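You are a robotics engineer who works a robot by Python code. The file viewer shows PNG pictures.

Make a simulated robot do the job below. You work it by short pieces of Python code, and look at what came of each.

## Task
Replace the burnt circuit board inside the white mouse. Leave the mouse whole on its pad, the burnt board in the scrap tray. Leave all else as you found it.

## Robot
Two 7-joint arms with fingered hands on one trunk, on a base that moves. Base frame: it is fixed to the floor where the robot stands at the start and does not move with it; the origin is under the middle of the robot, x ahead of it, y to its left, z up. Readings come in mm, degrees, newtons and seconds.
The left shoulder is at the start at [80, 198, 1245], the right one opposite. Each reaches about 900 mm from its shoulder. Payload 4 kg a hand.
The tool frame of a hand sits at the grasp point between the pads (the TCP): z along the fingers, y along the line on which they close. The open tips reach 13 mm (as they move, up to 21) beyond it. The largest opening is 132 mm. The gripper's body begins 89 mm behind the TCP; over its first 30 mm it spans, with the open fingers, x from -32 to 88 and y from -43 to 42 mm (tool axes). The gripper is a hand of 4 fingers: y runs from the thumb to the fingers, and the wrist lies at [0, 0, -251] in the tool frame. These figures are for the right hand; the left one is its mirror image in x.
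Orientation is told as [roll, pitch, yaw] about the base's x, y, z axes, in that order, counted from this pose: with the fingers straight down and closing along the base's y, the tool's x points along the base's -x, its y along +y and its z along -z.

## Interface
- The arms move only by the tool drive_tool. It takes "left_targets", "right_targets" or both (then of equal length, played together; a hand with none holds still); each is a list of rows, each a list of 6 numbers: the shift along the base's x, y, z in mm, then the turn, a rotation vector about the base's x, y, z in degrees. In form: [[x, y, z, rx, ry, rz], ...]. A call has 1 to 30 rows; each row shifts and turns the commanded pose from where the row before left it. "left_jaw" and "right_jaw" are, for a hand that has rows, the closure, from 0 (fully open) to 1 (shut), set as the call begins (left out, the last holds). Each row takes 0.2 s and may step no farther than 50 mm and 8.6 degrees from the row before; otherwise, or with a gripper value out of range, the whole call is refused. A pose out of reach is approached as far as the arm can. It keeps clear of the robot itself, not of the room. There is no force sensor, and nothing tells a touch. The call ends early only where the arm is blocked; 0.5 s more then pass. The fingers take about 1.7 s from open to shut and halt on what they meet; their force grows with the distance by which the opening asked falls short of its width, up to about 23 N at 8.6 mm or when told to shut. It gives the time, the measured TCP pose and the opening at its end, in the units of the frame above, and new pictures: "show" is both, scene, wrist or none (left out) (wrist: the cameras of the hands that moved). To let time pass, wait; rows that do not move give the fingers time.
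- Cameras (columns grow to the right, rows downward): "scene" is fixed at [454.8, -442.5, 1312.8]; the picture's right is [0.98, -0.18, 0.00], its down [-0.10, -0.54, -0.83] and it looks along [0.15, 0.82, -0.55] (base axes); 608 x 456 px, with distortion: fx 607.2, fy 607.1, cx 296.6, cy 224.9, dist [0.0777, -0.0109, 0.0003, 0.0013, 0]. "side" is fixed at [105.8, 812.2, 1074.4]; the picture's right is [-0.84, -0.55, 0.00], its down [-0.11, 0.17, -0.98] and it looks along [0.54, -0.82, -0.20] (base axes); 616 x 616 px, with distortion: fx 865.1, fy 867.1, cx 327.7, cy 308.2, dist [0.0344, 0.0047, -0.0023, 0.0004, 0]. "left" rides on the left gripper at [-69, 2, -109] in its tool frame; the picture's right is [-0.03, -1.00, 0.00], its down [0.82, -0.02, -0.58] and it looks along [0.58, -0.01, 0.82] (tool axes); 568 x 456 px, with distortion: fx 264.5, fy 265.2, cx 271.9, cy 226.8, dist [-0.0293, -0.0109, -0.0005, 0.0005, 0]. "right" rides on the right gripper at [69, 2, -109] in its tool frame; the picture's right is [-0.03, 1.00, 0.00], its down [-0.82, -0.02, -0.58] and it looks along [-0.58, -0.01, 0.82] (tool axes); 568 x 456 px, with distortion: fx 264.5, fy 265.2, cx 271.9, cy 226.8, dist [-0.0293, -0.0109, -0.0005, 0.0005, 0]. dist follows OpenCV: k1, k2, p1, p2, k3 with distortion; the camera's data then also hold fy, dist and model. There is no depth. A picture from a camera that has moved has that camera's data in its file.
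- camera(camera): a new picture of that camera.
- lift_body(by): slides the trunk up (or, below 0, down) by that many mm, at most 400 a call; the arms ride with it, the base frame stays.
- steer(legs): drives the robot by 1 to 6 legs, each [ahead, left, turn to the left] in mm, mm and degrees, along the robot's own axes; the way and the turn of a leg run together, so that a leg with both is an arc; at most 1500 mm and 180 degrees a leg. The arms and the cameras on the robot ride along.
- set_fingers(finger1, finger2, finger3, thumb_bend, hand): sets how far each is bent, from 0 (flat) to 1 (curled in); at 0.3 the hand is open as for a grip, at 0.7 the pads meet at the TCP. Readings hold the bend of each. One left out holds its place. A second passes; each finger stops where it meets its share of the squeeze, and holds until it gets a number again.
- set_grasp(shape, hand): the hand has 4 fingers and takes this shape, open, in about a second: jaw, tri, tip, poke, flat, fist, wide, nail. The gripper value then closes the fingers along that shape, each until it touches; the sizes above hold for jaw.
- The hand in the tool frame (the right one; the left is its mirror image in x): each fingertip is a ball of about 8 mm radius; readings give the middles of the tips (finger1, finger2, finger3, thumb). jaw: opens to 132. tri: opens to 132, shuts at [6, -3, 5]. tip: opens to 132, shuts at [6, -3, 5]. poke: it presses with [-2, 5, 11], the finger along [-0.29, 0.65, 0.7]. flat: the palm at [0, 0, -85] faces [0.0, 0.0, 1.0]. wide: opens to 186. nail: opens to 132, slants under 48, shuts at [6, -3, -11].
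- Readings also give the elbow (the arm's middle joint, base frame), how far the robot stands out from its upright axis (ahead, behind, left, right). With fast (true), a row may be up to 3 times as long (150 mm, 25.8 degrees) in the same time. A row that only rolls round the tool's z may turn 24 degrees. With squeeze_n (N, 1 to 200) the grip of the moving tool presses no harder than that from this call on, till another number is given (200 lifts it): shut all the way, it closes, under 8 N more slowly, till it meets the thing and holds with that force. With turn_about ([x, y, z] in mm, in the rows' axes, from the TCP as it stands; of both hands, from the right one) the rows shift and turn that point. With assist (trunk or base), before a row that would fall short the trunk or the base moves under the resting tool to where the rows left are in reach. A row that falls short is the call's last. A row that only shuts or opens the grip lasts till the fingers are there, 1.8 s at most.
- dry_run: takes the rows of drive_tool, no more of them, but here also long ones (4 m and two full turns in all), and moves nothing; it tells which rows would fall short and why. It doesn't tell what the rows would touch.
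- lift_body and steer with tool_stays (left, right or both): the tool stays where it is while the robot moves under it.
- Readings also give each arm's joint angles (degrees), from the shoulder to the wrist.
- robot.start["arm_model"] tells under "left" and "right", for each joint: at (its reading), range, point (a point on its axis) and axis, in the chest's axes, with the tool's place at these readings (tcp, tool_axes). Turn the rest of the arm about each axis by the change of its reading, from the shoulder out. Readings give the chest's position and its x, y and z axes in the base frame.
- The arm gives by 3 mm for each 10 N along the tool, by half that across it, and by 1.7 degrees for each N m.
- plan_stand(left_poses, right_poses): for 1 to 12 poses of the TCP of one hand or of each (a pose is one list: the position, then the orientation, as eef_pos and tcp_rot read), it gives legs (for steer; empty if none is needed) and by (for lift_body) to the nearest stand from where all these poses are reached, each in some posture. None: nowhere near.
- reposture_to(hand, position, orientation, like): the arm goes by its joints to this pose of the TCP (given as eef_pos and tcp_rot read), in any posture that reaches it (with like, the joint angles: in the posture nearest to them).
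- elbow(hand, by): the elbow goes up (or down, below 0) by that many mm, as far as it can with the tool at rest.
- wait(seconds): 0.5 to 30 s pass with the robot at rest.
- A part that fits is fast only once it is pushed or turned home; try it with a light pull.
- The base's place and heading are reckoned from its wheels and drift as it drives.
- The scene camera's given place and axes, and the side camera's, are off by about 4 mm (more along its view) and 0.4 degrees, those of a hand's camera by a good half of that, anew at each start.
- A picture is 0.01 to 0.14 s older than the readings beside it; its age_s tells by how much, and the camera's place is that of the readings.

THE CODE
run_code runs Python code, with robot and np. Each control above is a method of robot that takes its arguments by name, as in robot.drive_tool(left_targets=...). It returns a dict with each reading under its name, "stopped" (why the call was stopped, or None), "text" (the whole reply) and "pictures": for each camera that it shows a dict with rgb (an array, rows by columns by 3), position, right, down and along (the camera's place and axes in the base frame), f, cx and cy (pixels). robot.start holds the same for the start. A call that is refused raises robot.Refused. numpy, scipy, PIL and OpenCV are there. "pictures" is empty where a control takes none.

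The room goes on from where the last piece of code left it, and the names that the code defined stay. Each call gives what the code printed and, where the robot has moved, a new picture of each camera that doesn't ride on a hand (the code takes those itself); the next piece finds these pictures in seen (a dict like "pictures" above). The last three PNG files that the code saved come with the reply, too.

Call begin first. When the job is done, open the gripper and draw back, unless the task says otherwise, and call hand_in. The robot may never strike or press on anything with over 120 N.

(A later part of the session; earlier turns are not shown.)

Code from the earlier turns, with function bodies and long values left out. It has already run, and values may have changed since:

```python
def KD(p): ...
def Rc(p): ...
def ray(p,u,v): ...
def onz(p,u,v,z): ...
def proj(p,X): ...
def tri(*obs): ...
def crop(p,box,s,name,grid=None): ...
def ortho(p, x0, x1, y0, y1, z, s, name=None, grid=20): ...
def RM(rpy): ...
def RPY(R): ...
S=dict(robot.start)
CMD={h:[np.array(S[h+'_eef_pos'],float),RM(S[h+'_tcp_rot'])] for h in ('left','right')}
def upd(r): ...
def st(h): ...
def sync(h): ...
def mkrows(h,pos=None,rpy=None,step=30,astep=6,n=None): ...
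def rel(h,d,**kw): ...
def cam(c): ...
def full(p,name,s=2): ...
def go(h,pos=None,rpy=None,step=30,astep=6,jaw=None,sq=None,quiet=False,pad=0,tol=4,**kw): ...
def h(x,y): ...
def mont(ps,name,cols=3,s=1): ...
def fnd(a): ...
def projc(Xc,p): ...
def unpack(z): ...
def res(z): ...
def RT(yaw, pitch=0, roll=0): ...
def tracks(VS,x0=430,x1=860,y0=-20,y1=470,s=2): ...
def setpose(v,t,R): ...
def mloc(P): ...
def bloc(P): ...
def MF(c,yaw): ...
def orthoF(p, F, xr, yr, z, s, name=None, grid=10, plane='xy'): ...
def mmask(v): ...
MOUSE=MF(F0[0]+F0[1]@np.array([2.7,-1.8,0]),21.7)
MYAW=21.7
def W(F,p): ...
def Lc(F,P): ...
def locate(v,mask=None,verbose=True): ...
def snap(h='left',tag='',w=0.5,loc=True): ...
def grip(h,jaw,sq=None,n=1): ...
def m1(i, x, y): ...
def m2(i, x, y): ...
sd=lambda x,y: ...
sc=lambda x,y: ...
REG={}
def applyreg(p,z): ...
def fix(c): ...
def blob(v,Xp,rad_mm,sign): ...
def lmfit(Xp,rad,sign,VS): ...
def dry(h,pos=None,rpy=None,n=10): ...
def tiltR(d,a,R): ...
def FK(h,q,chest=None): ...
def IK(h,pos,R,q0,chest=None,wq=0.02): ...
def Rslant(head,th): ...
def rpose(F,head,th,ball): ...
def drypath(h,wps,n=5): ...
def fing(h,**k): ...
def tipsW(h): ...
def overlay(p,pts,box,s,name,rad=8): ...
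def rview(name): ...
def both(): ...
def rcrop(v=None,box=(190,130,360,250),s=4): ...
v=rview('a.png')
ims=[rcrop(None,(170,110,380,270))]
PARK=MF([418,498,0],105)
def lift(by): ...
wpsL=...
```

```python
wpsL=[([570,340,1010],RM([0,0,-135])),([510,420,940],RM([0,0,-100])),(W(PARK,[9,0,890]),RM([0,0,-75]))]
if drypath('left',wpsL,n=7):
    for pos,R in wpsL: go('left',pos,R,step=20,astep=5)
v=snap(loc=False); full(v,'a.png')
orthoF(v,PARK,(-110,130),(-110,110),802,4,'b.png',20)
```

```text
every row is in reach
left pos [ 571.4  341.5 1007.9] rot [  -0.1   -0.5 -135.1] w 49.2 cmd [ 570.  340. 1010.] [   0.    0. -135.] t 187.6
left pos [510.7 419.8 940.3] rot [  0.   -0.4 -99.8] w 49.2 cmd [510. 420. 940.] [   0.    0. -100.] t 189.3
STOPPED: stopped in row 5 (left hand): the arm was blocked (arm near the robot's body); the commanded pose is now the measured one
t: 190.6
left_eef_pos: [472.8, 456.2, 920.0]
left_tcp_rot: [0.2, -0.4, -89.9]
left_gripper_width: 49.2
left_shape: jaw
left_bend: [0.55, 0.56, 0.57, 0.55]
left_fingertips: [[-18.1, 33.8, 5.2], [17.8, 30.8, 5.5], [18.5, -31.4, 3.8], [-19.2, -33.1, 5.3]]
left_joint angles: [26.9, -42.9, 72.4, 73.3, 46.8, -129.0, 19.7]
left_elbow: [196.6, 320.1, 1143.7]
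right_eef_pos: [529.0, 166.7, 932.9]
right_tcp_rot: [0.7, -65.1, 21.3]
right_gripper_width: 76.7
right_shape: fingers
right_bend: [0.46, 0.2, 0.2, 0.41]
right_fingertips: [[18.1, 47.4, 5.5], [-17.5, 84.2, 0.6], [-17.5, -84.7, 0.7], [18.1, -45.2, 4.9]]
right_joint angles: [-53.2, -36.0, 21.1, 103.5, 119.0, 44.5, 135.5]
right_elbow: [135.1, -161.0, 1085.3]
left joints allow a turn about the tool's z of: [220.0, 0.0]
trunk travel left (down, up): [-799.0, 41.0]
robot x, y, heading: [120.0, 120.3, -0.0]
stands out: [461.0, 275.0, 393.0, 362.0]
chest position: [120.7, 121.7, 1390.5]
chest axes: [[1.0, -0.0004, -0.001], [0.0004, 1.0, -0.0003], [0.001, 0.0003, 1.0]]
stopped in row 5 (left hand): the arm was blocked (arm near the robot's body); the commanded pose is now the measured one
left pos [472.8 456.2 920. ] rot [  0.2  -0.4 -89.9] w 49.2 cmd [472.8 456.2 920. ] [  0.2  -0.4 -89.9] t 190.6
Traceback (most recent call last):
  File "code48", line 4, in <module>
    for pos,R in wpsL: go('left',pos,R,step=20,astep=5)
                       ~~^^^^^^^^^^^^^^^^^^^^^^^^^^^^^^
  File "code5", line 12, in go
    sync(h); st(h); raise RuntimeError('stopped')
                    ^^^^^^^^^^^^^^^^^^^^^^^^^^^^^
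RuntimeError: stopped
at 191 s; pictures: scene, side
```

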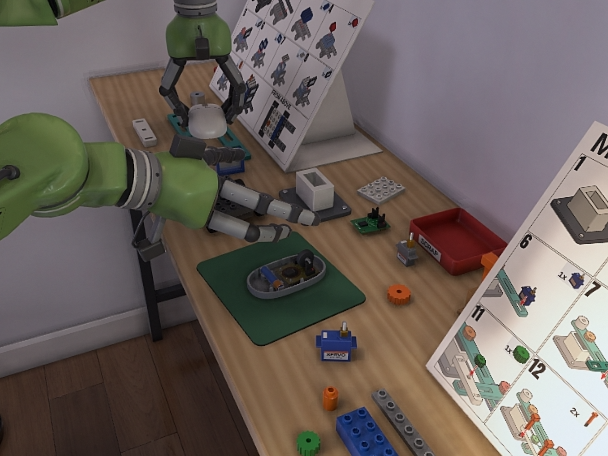

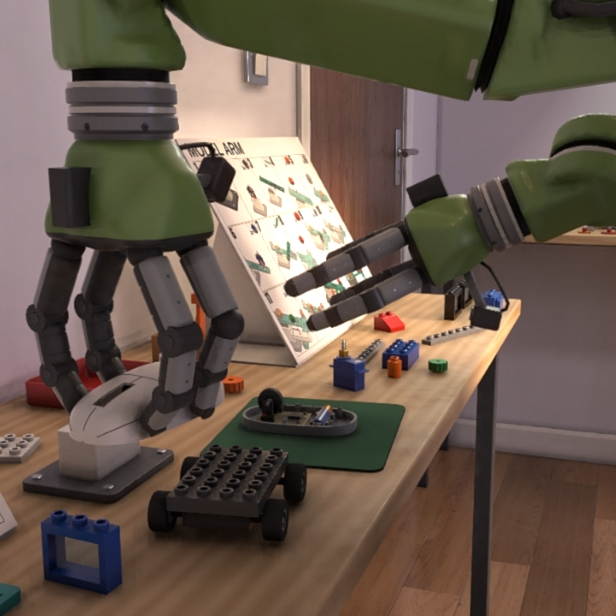

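```python
r=upd(robot.elbow(hand='left',by=-40)); print(S['left_joint angles'],S['left_elbow'],S['left_eef_pos']); print([l for l in r['text'].split('\n') if 'elbow' in l])
print(FK('left',S['left_joint angles'])[2])
v=snap(loc=False); full(v,'a.png')
orthoF(v,PARK,(-110,130),(-110,110),802,4,'b.png',20)
```

```text
[26.9, -34.3, 58.2, 86.1, 56.1, -142.2, 29.0] [201.0, 322.4, 1100.4] [472.7, 455.5, 921.5]
['left_elbow: [201.0, 322.4, 1100.4]', 'right_elbow: [133.9, -159.9, 1083.1]']
[[ 198.35  319.1  1481.29]
 [ 198.38  319.17 1381.29]
 [ 114.12  276.43 1242.43]
 [ 204.23  322.14 1103.59]
 [ 297.11  369.22 1103.19]
 [ 470.93  457.36 1174.32]
 [ 471.18  456.79 1104.32]]
tcp [472.43 455.9  920.13] [  0.16  -0.41 -89.86] cmd [472.8 456.2 920. ]
at 192 s; pictures: scene, side, a.png, b.png
```

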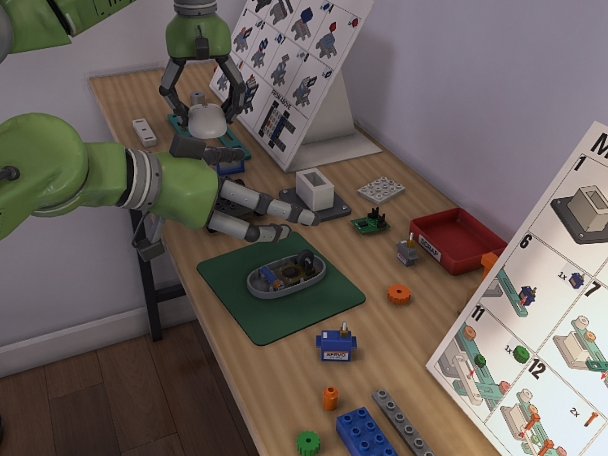

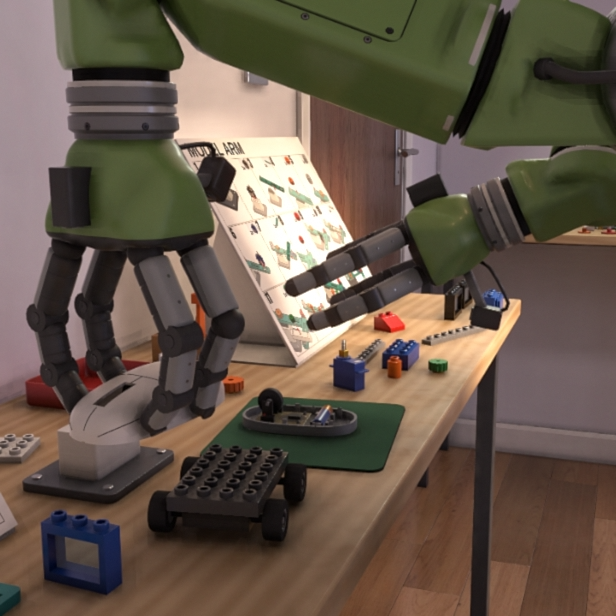

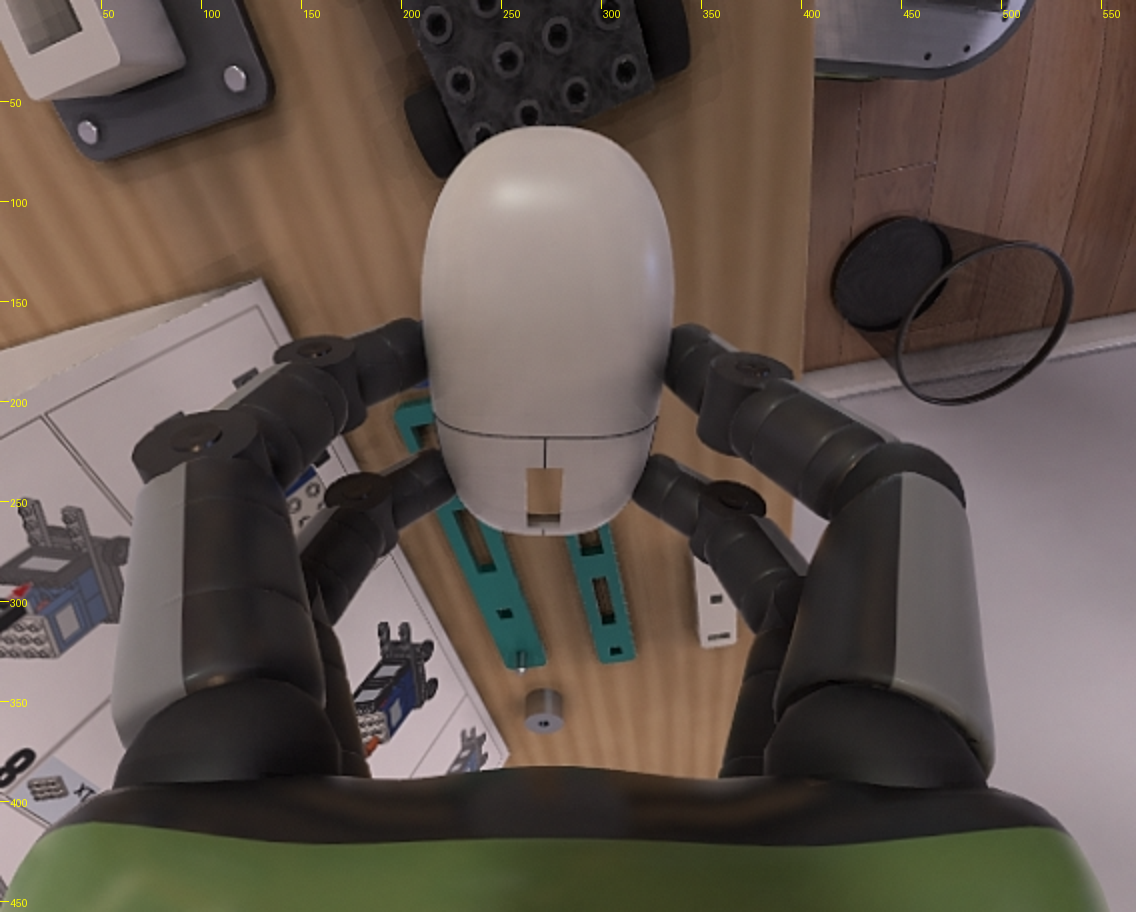

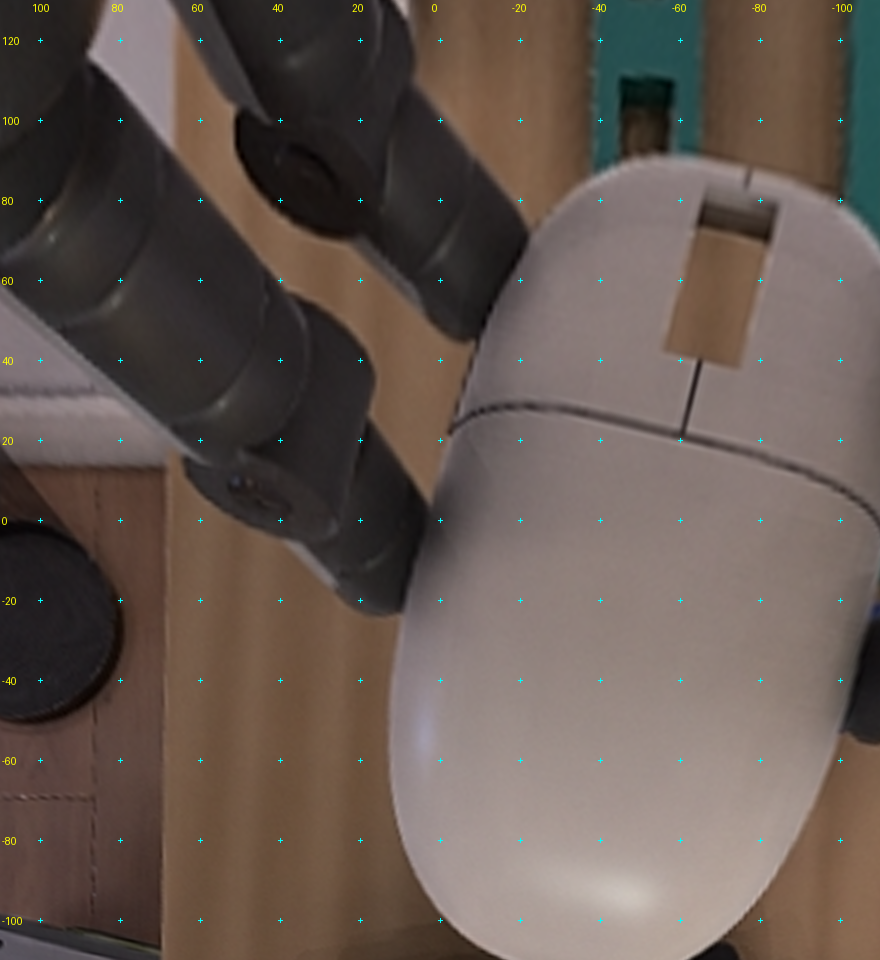

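```python
def elb(h,by):
    r=upd(robot.elbow(hand=h,by=by)); print('elbow',S[h+'_joint angles'],S[h+'_elbow'])
PARK=MF([422,495,0],105)
go('left',[465,470,885],[0,0,-85],step=12); print(S['left_joint angles'])
elb('left',-45)
tgt=W(PARK,[9,0,872]); mid=(CMD['left'][0]+tgt)/2
if dry('left',mid,[0,0,-80]): go('left',mid,[0,0,-80],step=10); print(S['left_joint angles'])
elb('left',-20)
if dry('left',tgt,[0,0,-75]): go('left',tgt,[0,0,-75],step=10); print(S['left_joint angles'])
v=snap(loc=False); full(v,'a.png')
dry('left',W(PARK,[9,0,816]))
```

```text
left pos [462.  470.3 884.6] rot [  0.1   0.1 -84.9] w 49.2 cmd [465. 470. 885.] [  0.   0. -85.] t 193.4
[29.5, -31.4, 50.0, 85.7, 47.8, -131.3, 23.5]
elbow [29.4, -27.7, 43.8, 92.0, 52.6, -138.3, 28.3] [202.4, 320.1, 1075.8]
every row is in reach
left pos [441.5 486.  879.1] rot [  0.   -0.1 -79.9] w 49.2 cmd [442.34 486.85 878.5 ] [  0.   0. -80.] t 195.7
[34.5, -29.4, 42.9, 92.6, 50.2, -134.6, 25.6]
elbow [34.5, -29.2, 42.7, 93.5, 51.3, -136.3, 26.8] [193.7, 315.6, 1078.2]
every row is in reach
left pos [417.8 502.  872.1] rot [  0.1   0.2 -75. ] w 49.7 cmd [419.67 503.69 872.  ] [  0.   0. -75.] t 197.5
[39.6, -30.5, 41.2, 94.1, 48.1, -131.9, 23.7]
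tcp [418.28 502.38 872.25] [  0.08   0.29 -75.08] cmd [419.67 503.69 872.  ]
every row is in reach
at 198 s; pictures: scene, side, a.png
```

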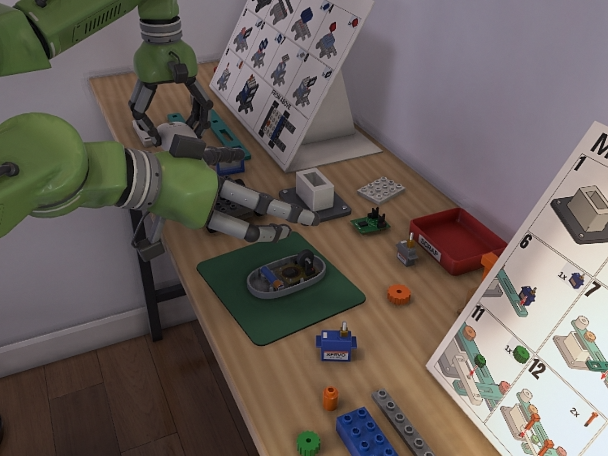

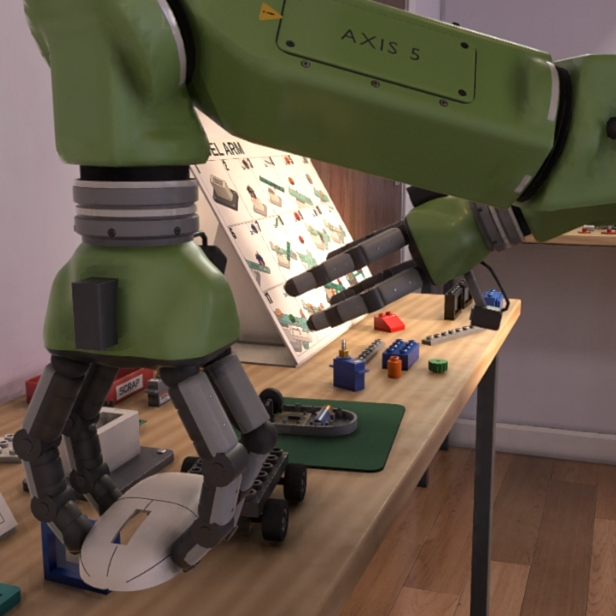

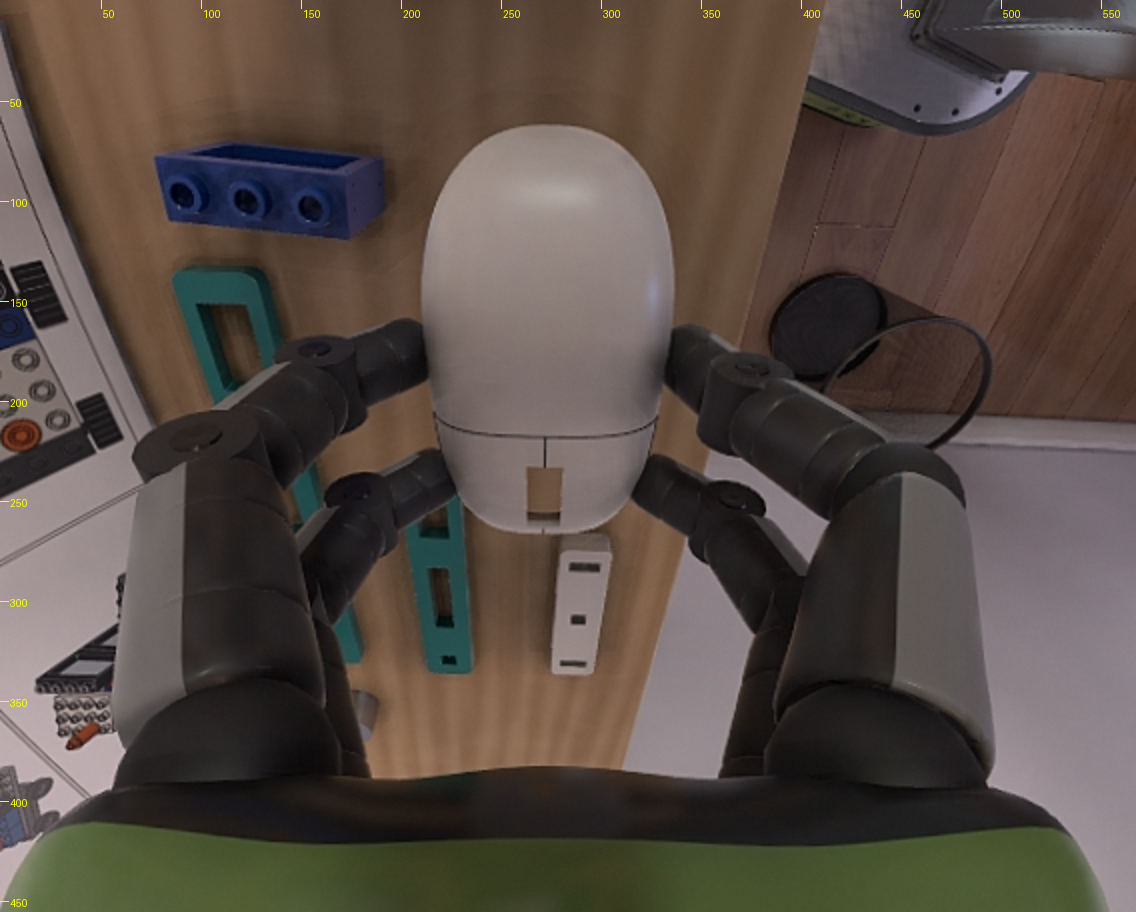

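```python
print('window',Lc(PARK,onz(v,191,79,802)),Lc(PARK,onz(v,174,118,838)),Lc(PARK,onz(v,176,88,838)),'white',Lc(PARK,onz(v,290,267,802)))
go('left',W(PARK,[9,2,835]),step=10); print(S['left_joint angles'])
grip('left',1.0,sq=7,n=2)
go('left',W(PARK,[9,2,821]),step=5)
v=snap(loc=False); s=fix('side'); u=proj(s,CMD['left'][0])[0]; print(u)
go('left',W(PARK,[9,2,816.5]),step=1.5)
v=snap(loc=False); full(v,'a.png'); print(S['left_joint angles'])
```

```text
window [-44.21 -49.36 802.  ] [-29.88 -51.15 838.  ] [-44.23 -47.58 838.  ] white [110.72  20.65 802.  ]
left pos [415.  502.5 835.3] rot [  0.    0.3 -75.1] w 49.7 cmd [417.74 503.18 835.  ] [  0.   0. -75.] t 199.3
[40.0, -28.4, 35.2, 91.2, 41.2, -121.0, 16.5]
w 50.3 tips [[-18.1, 33.8, 5.2], [17.8, 30.8, 5.5], [18.2, -32.4, 4.8], [-19.5, -34.3, 4.7]] bend [0.54, 0.56, 0.56, 0.55]
left pos [415.9 503.3 822.3] rot [  0.    0.3 -75.1] w 50.7 cmd [417.74 503.18 821.  ] [  0.   0. -75.] t 201.1
tcp [415.81 503.49 822.25] [  0.11   0.33 -75.13] cmd [417.74 503.18 821.  ]
[153.45 611.71]
left pos [416.5 502.4 817.9] rot [  0.1   0.3 -75.1] w 50.7 cmd [417.74 503.18 816.5 ] [  0.   0. -75.] t 202.5
tcp [415.27 501.62 818.  ] [  0.1    0.33 -75.07] cmd [417.74 503.18 816.5 ]
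[39.9, -27.1, 32.8, 89.6, 38.8, -116.7, 14.2]
at 203 s; pictures: scene, side, a.png
```

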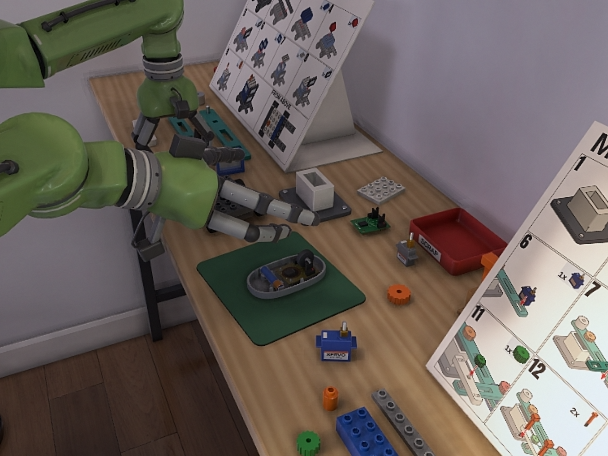

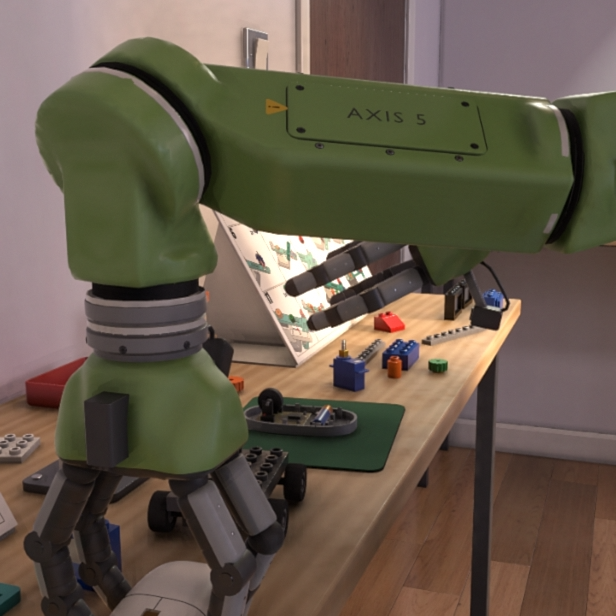

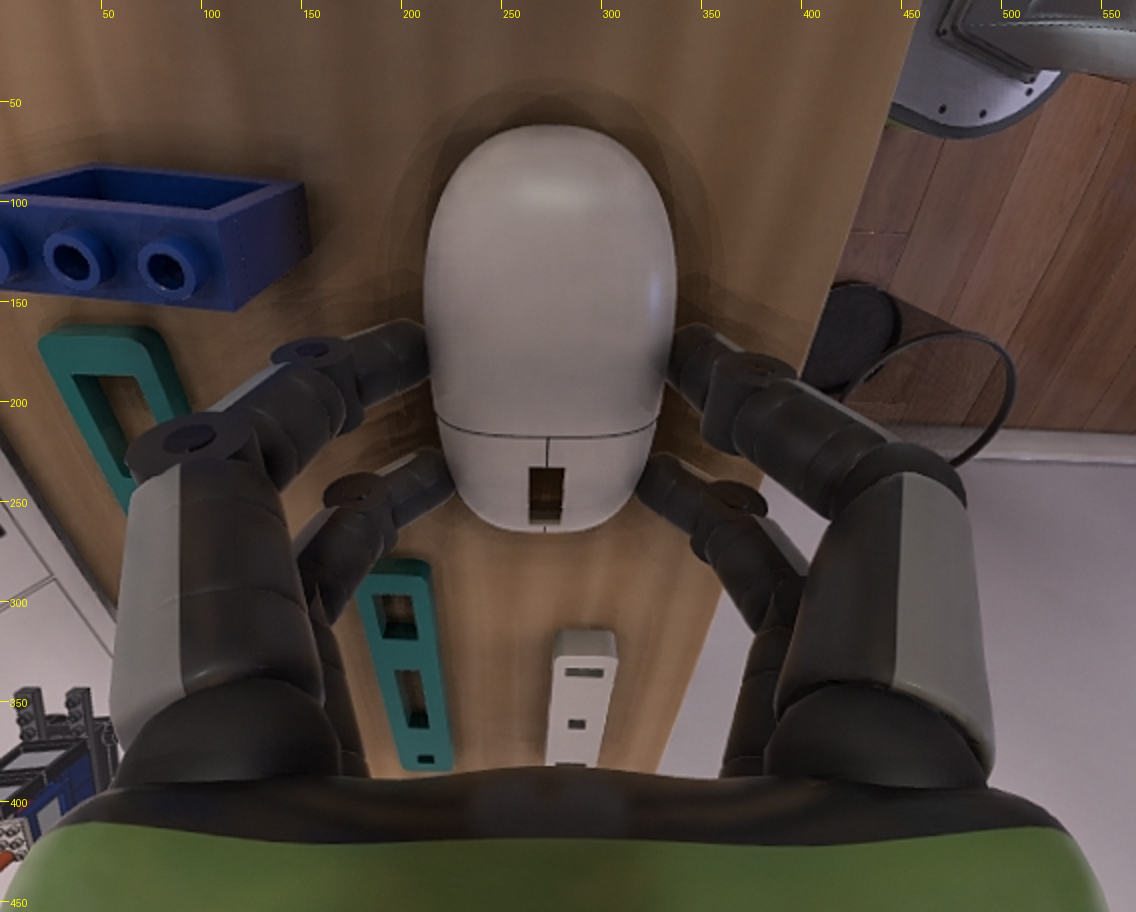

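```python
rel('left',[0,0,-1],step=1)
grip('left',0.46,n=3)
PARK_OPEN=snap(loc=False)
PARK_CMD=CMD['left'][0].copy()
go('left',W(PARK,[9,2,872]),step=10); print(S['left_joint angles'])
PARK_V=snap(loc=False); full(PARK_V,'a.png')
go('left',[465,470,885],[0,0,-85],step=10); print(S['left_joint angles'])
go('left',[530,410,915],[0,0,-105],step=15); print(S['left_joint angles'])
go('left',[590,330,960],[0,0,-140],step=20); print(S['left_joint angles'])
```

```text
left pos [416.7 502.5 817.8] rot [ -0.2   0.  -75. ] w 50.7 cmd [417.74 503.18 815.5 ] [  0.   0. -75.] t 203.5
w 70.6 tips [[-18.4, 42.8, 5.1], [17.7, 43.1, 5.5], [17.5, -43.9, 4.7], [-18.9, -43.0, 6.4]] bend [0.49, 0.49, 0.48, 0.49]
tcp [415.61 502.89 816.21] [ -0.18  -0.12 -74.98] cmd [417.74 503.18 815.5 ]
left pos [417.  502.2 870.9] rot [  0.   -0.1 -75. ] w 70.6 cmd [417.74 503.18 872.  ] [  0.   0. -75.] t 207.4
[40.1, -30.9, 41.2, 92.0, 45.8, -128.2, 20.7]
tcp [417.52 502.55 871.24] [ -0.08  -0.05 -75.02] cmd [417.74 503.18 872.  ]
left pos [463.8 470.2 885.4] rot [ -0.1   0.2 -85. ] w 70.6 cmd [465. 470. 885.] [  0.   0. -85.] t 209.5
[29.5, -28.6, 44.0, 88.8, 47.6, -131.3, 23.3]
left pos [527.9 410.  915.2] rot [   0.1    0.1 -104.9] w 70.6 cmd [530. 410. 915.] [   0.    0. -105.] t 211.3
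[15.5, -23.2, 48.8, 82.5, 52.5, -138.1, 22.0]
left pos [589.2 329.6 958.1] rot [  -0.3   -0.1 -140.2] w 70.7 cmd [590. 330. 960.] [   0.    0. -140.] t 212.9
[1.3, -13.2, 52.5, 74.0, 61.2, -149.5, 9.9]
at 213 s; pictures: scene, side, a.png
```

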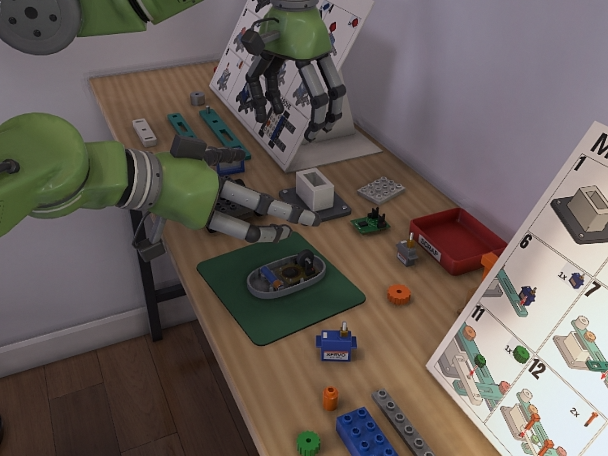

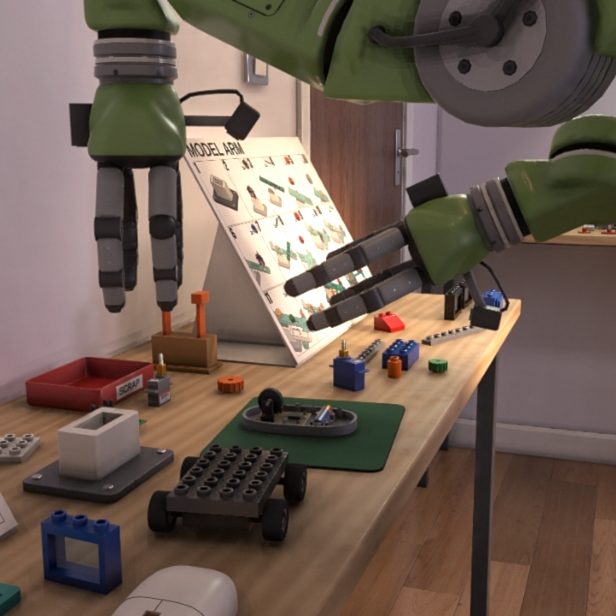

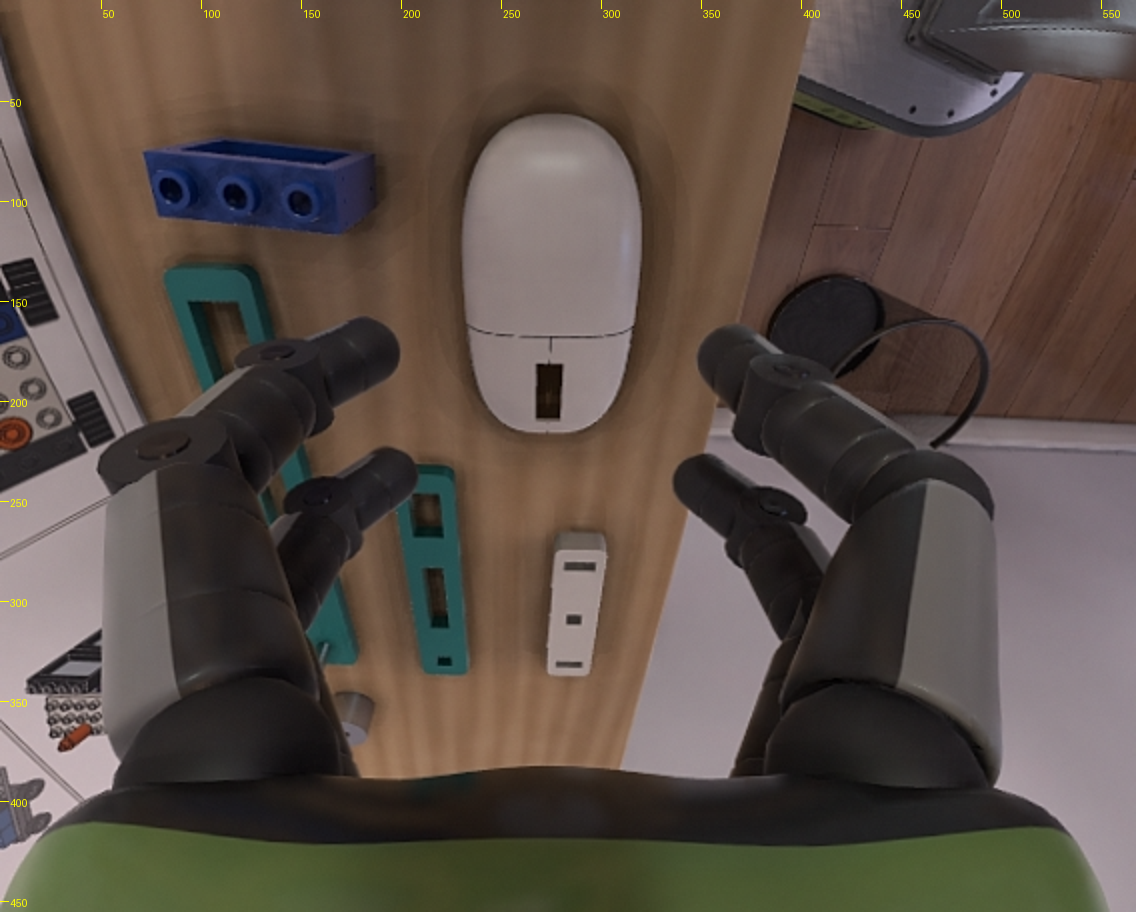

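```python
if dry('right',[525,10,925],Rslant(30,30)): go('right',[525,10,925],Rslant(30,30),step=20)
print(S['right_joint angles'])
grip('left',0.0,sq=23)
BV=[]
go('left',W(MOUSE,[30,0,900]),[0,0,MYAW-180])
go('left',W(MOUSE,[30,0,862]),step=15); BV.append(snap())
go('left',W(MOUSE,[62,0,862]),step=15); BV.append(snap())
go('left',W(MOUSE,[5,0,862]),step=15); BV.append(snap())
full(BV[0],'a.png')
orthoF(BV[1],MOUSE,(-60,60),(-40,40),812,11,'b.png')
```

```text
right hand would fall short: row 6, 7, 8, 9, 10 (row 6: joint 2, 5 at its end (1 is at the shoulder); short by 17.0 mm and 1.0 degrees; the last pose is in reach with the trunk moved by -300.0 mm; with assist the robot looks for a place from which the rows are
[-53.1, -44.4, 36.8, 92.6, 116.2, 41.9, 140.8]
w 131.9 tips [[-17.5, 74.3, 4.7], [18.2, 73.9, 4.4], [17.4, -73.8, 5.7], [-17.9, -73.9, 6.1]] bend [0.3, 0.3, 0.3, 0.3]
left pos [579.8 188.6 899. ] rot [  -0.2    0.1 -158.1] w 131.9 cmd [581.04 188.38 900.  ] [   0.     0.  -158.3] t 216.0
left pos [580.  188.3 862.6] rot [  -0.1    0.1 -158.1] w 131.9 cmd [581.04 188.38 862.  ] [   0.     0.  -158.3] t 216.9
loc n 22 corr [ 0.35  0.03 -0.06 -0.01 -0.   -0.01]
tcp [580.17 188.14 863.05] [   0.03    0.06 -158.06] cmd [581.04 188.38 862.  ]
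left pos [610.  200.6 863.2] rot [   0.     0.  -158.1] w 131.9 cmd [610.77 200.21 862.  ] [   0.     0.  -158.3] t 218.4
loc n 30 corr [ 0.68 -0.19  0.2  -0.04 -0.07  0.01]
tcp [611.48 200.21 863.2 ] [   0.04    0.1  -158.03] cmd [610.77 200.21 862.  ]
left pos [558.5 178.1 862.8] rot [   0.1    0.  -158.2] w 131.9 cmd [557.81 179.14 862.  ] [   0.     0.  -158.3] t 220.1
loc n 27 corr [ 0.57 -0.41 -0.04 -0.02  0.02 -0.06]
tcp [558.13 178.48 862.4 ] [   0.09   -0.16 -158.35] cmd [557.81 179.14 862.  ]
at 221 s; pictures: scene, side, a.png, b.png
```

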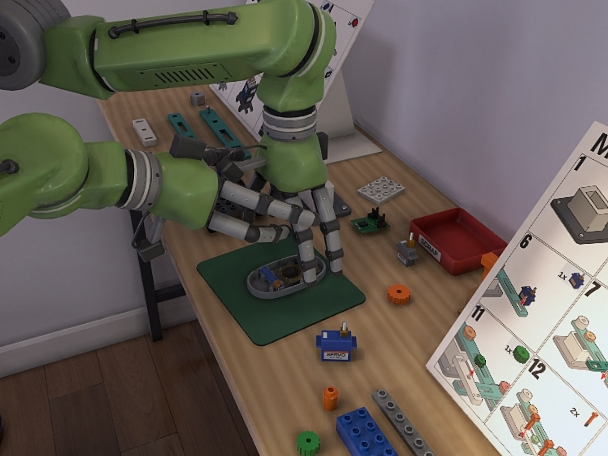

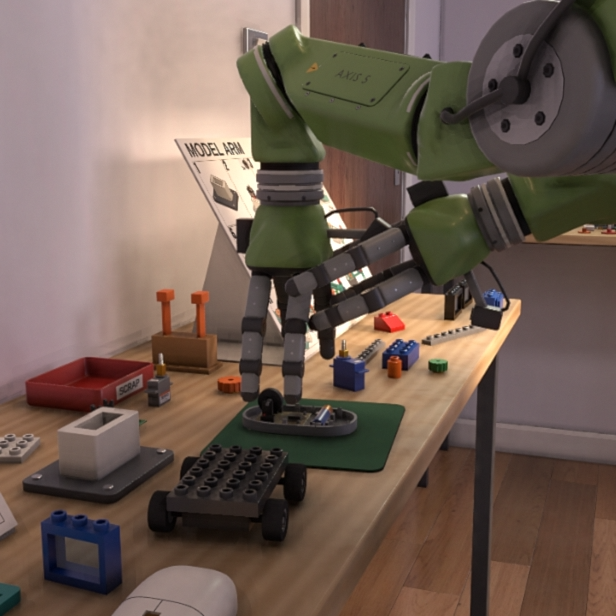

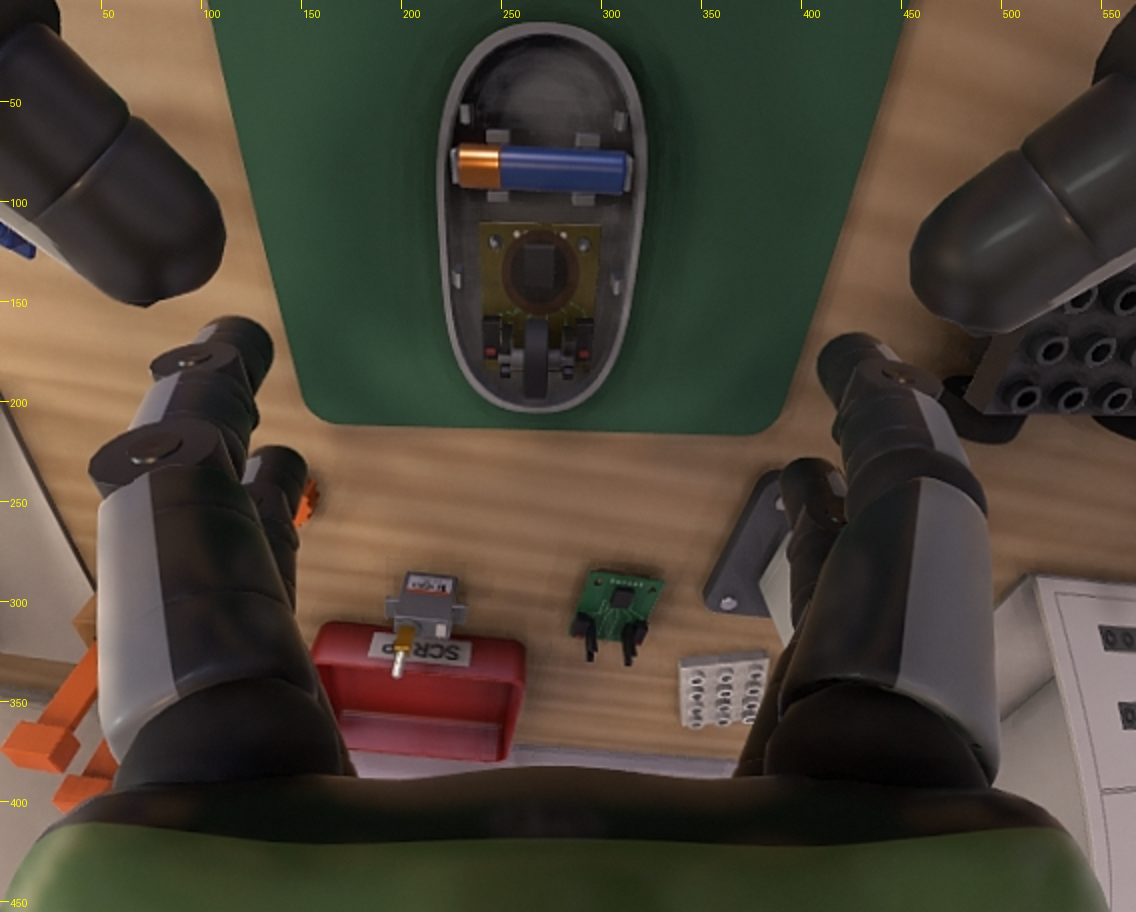

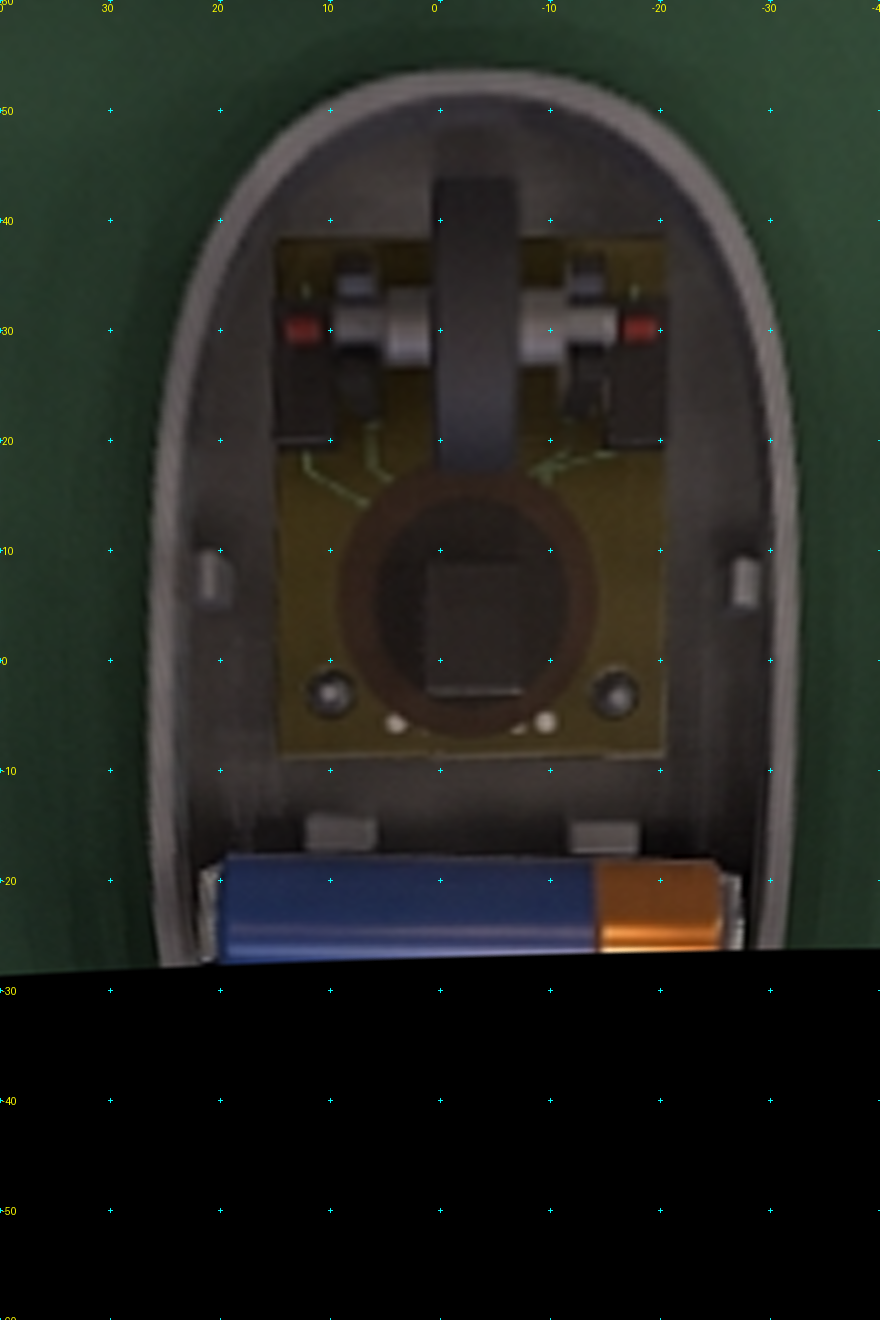

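```python
go('left',W(MOUSE,[70,0,875]),step=12)
pos,R=rpose(MOUSE,21.7,25,[-75,-3,830])
if dry('right',pos,R): go('right',pos,R,step=15)
print(S['right_joint angles'],S['chest position'])
```

```text
left pos [618.3 203.3 875.7] rot [   0.1   -0.1 -158.3] w 130.7 cmd [618.21 203.17 875.  ] [   0.     0.  -158.3] t 222.0
every row is in reach
right pos [486.6 147.2 849.9] rot [  0.5 -65.   21.3] w 77.0 cmd [487.45 147.91 848.43] [ -0.  -65.   21.7] t 224.0
[-61.2, -38.8, 22.6, 86.5, 94.8, 42.5, 168.9] [120.3, 120.1, 1394.9]
at 224 s; pictures: scene, side
```

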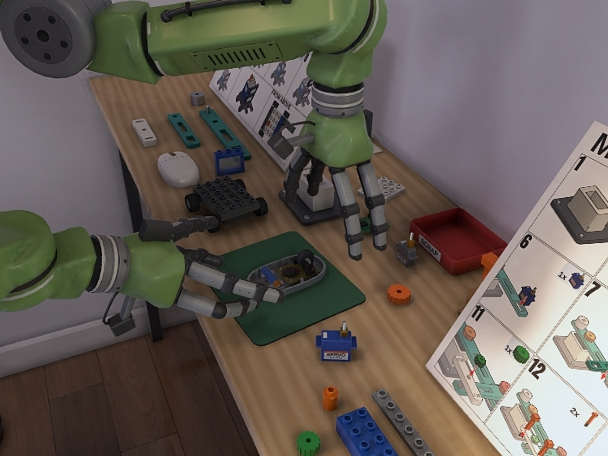

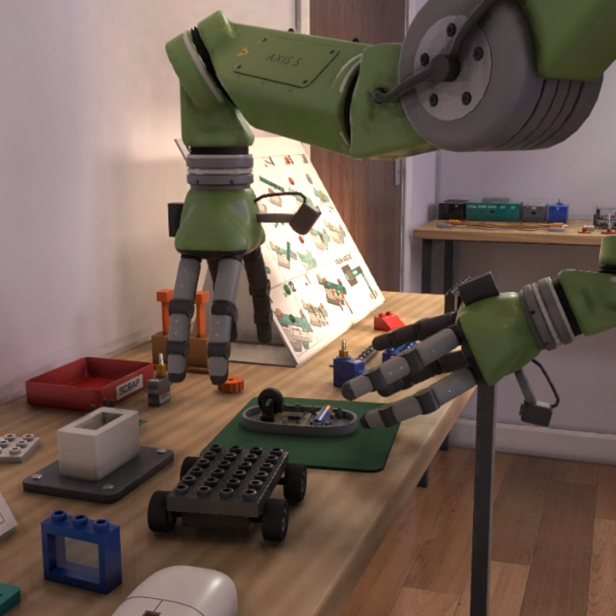

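```python
r=upd(robot.lift_body(by=-100,tool_stays='both')); st('left'); st('right'); print(S['right_joint angles'],S['left_joint angles'])
sync('left'); sync('right')
go('left',W(MOUSE,[45,0,885]),[0,0,MYAW-180])
BV.append(snap())
go('left',W(MOUSE,[45,0,885]),[0,0,MYAW-135]); BV.append(snap())
go('left',W(MOUSE,[35,20,890]),[0,0,MYAW-90]); BV.append(snap())
go('left',W(MOUSE,[30,-15,890]),[0,0,MYAW-45]); BV.append(snap())
mont(BV[-4:],'a.png',2,1.4)
s=fix('side'); orthoF(s,MOUSE,(795,850),(-65,65),-3,12,'b.png',5,'xz')
```

```text
left pos [618.6 202.1 876.1] rot [   0.1    0.  -158.3] w 130.7 cmd [618.21 203.17 875.  ] [   0.     0.  -158.3] t 226.8
right pos [486.3 147.1 849.8] rot [  0.6 -64.9  21.3] w 77.0 cmd [487.45 147.91 848.43] [ -0.  -65.   21.7] t 226.8
[-61.3, -44.8, 24.6, 104.4, 108.5, 49.3, 146.9] [-15.6, 0.8, 40.0, 72.4, 61.1, -149.1, 8.5]
left pos [594.8 193.2 884.8] rot [   0.     0.2 -158.1] w 130.7 cmd [594.98 193.93 885.  ] [   0.     0.  -158.3] t 227.5
loc n 36 corr [-0.12  0.59 -0.67 -0.01  0.03  0.  ]
tcp [594.76 193.77 883.97] [  -0.      0.06 -158.16] cmd [594.98 193.93 885.  ]
left pos [594.9 192.9 885.1] rot [  -0.3    0.  -113.4] w 130.7 cmd [594.98 193.93 885.  ] [   0.     0.  -113.3] t 230.0
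loc n 20 corr [-0.14  0.33 -0.4  -0.04  0.06 -0.  ]
tcp [595.   193.9  884.41] [  -0.36   -0.03 -113.44] cmd [594.98 193.93 885.  ]
left pos [579.2 211.5 888.7] rot [ -0.2   0.1 -68.2] w 130.7 cmd [578.29 208.81 890.  ] [  0.    0.  -68.3] t 232.5
loc n 19 corr [-0.31 -0.13  0.12 -0.04 -0.    0.02]
tcp [578.13 210.5  888.77] [ -0.26   0.06 -68.4 ] cmd [578.29 208.81 890.  ]
left pos [586.6 174.7 889.6] rot [  0.1   0.3 -23.2] w 130.7 cmd [586.59 174.44 890.  ] [  0.    0.  -23.3] t 235.0
loc n 11 corr [-0.12  0.38  0.07  0.03  0.03 -0.07]
tcp [585.99 174.54 889.3 ] [  0.07   0.25 -23.39] cmd [586.59 174.44 890.  ]
at 236 s; pictures: scene, side, a.png, b.png
```

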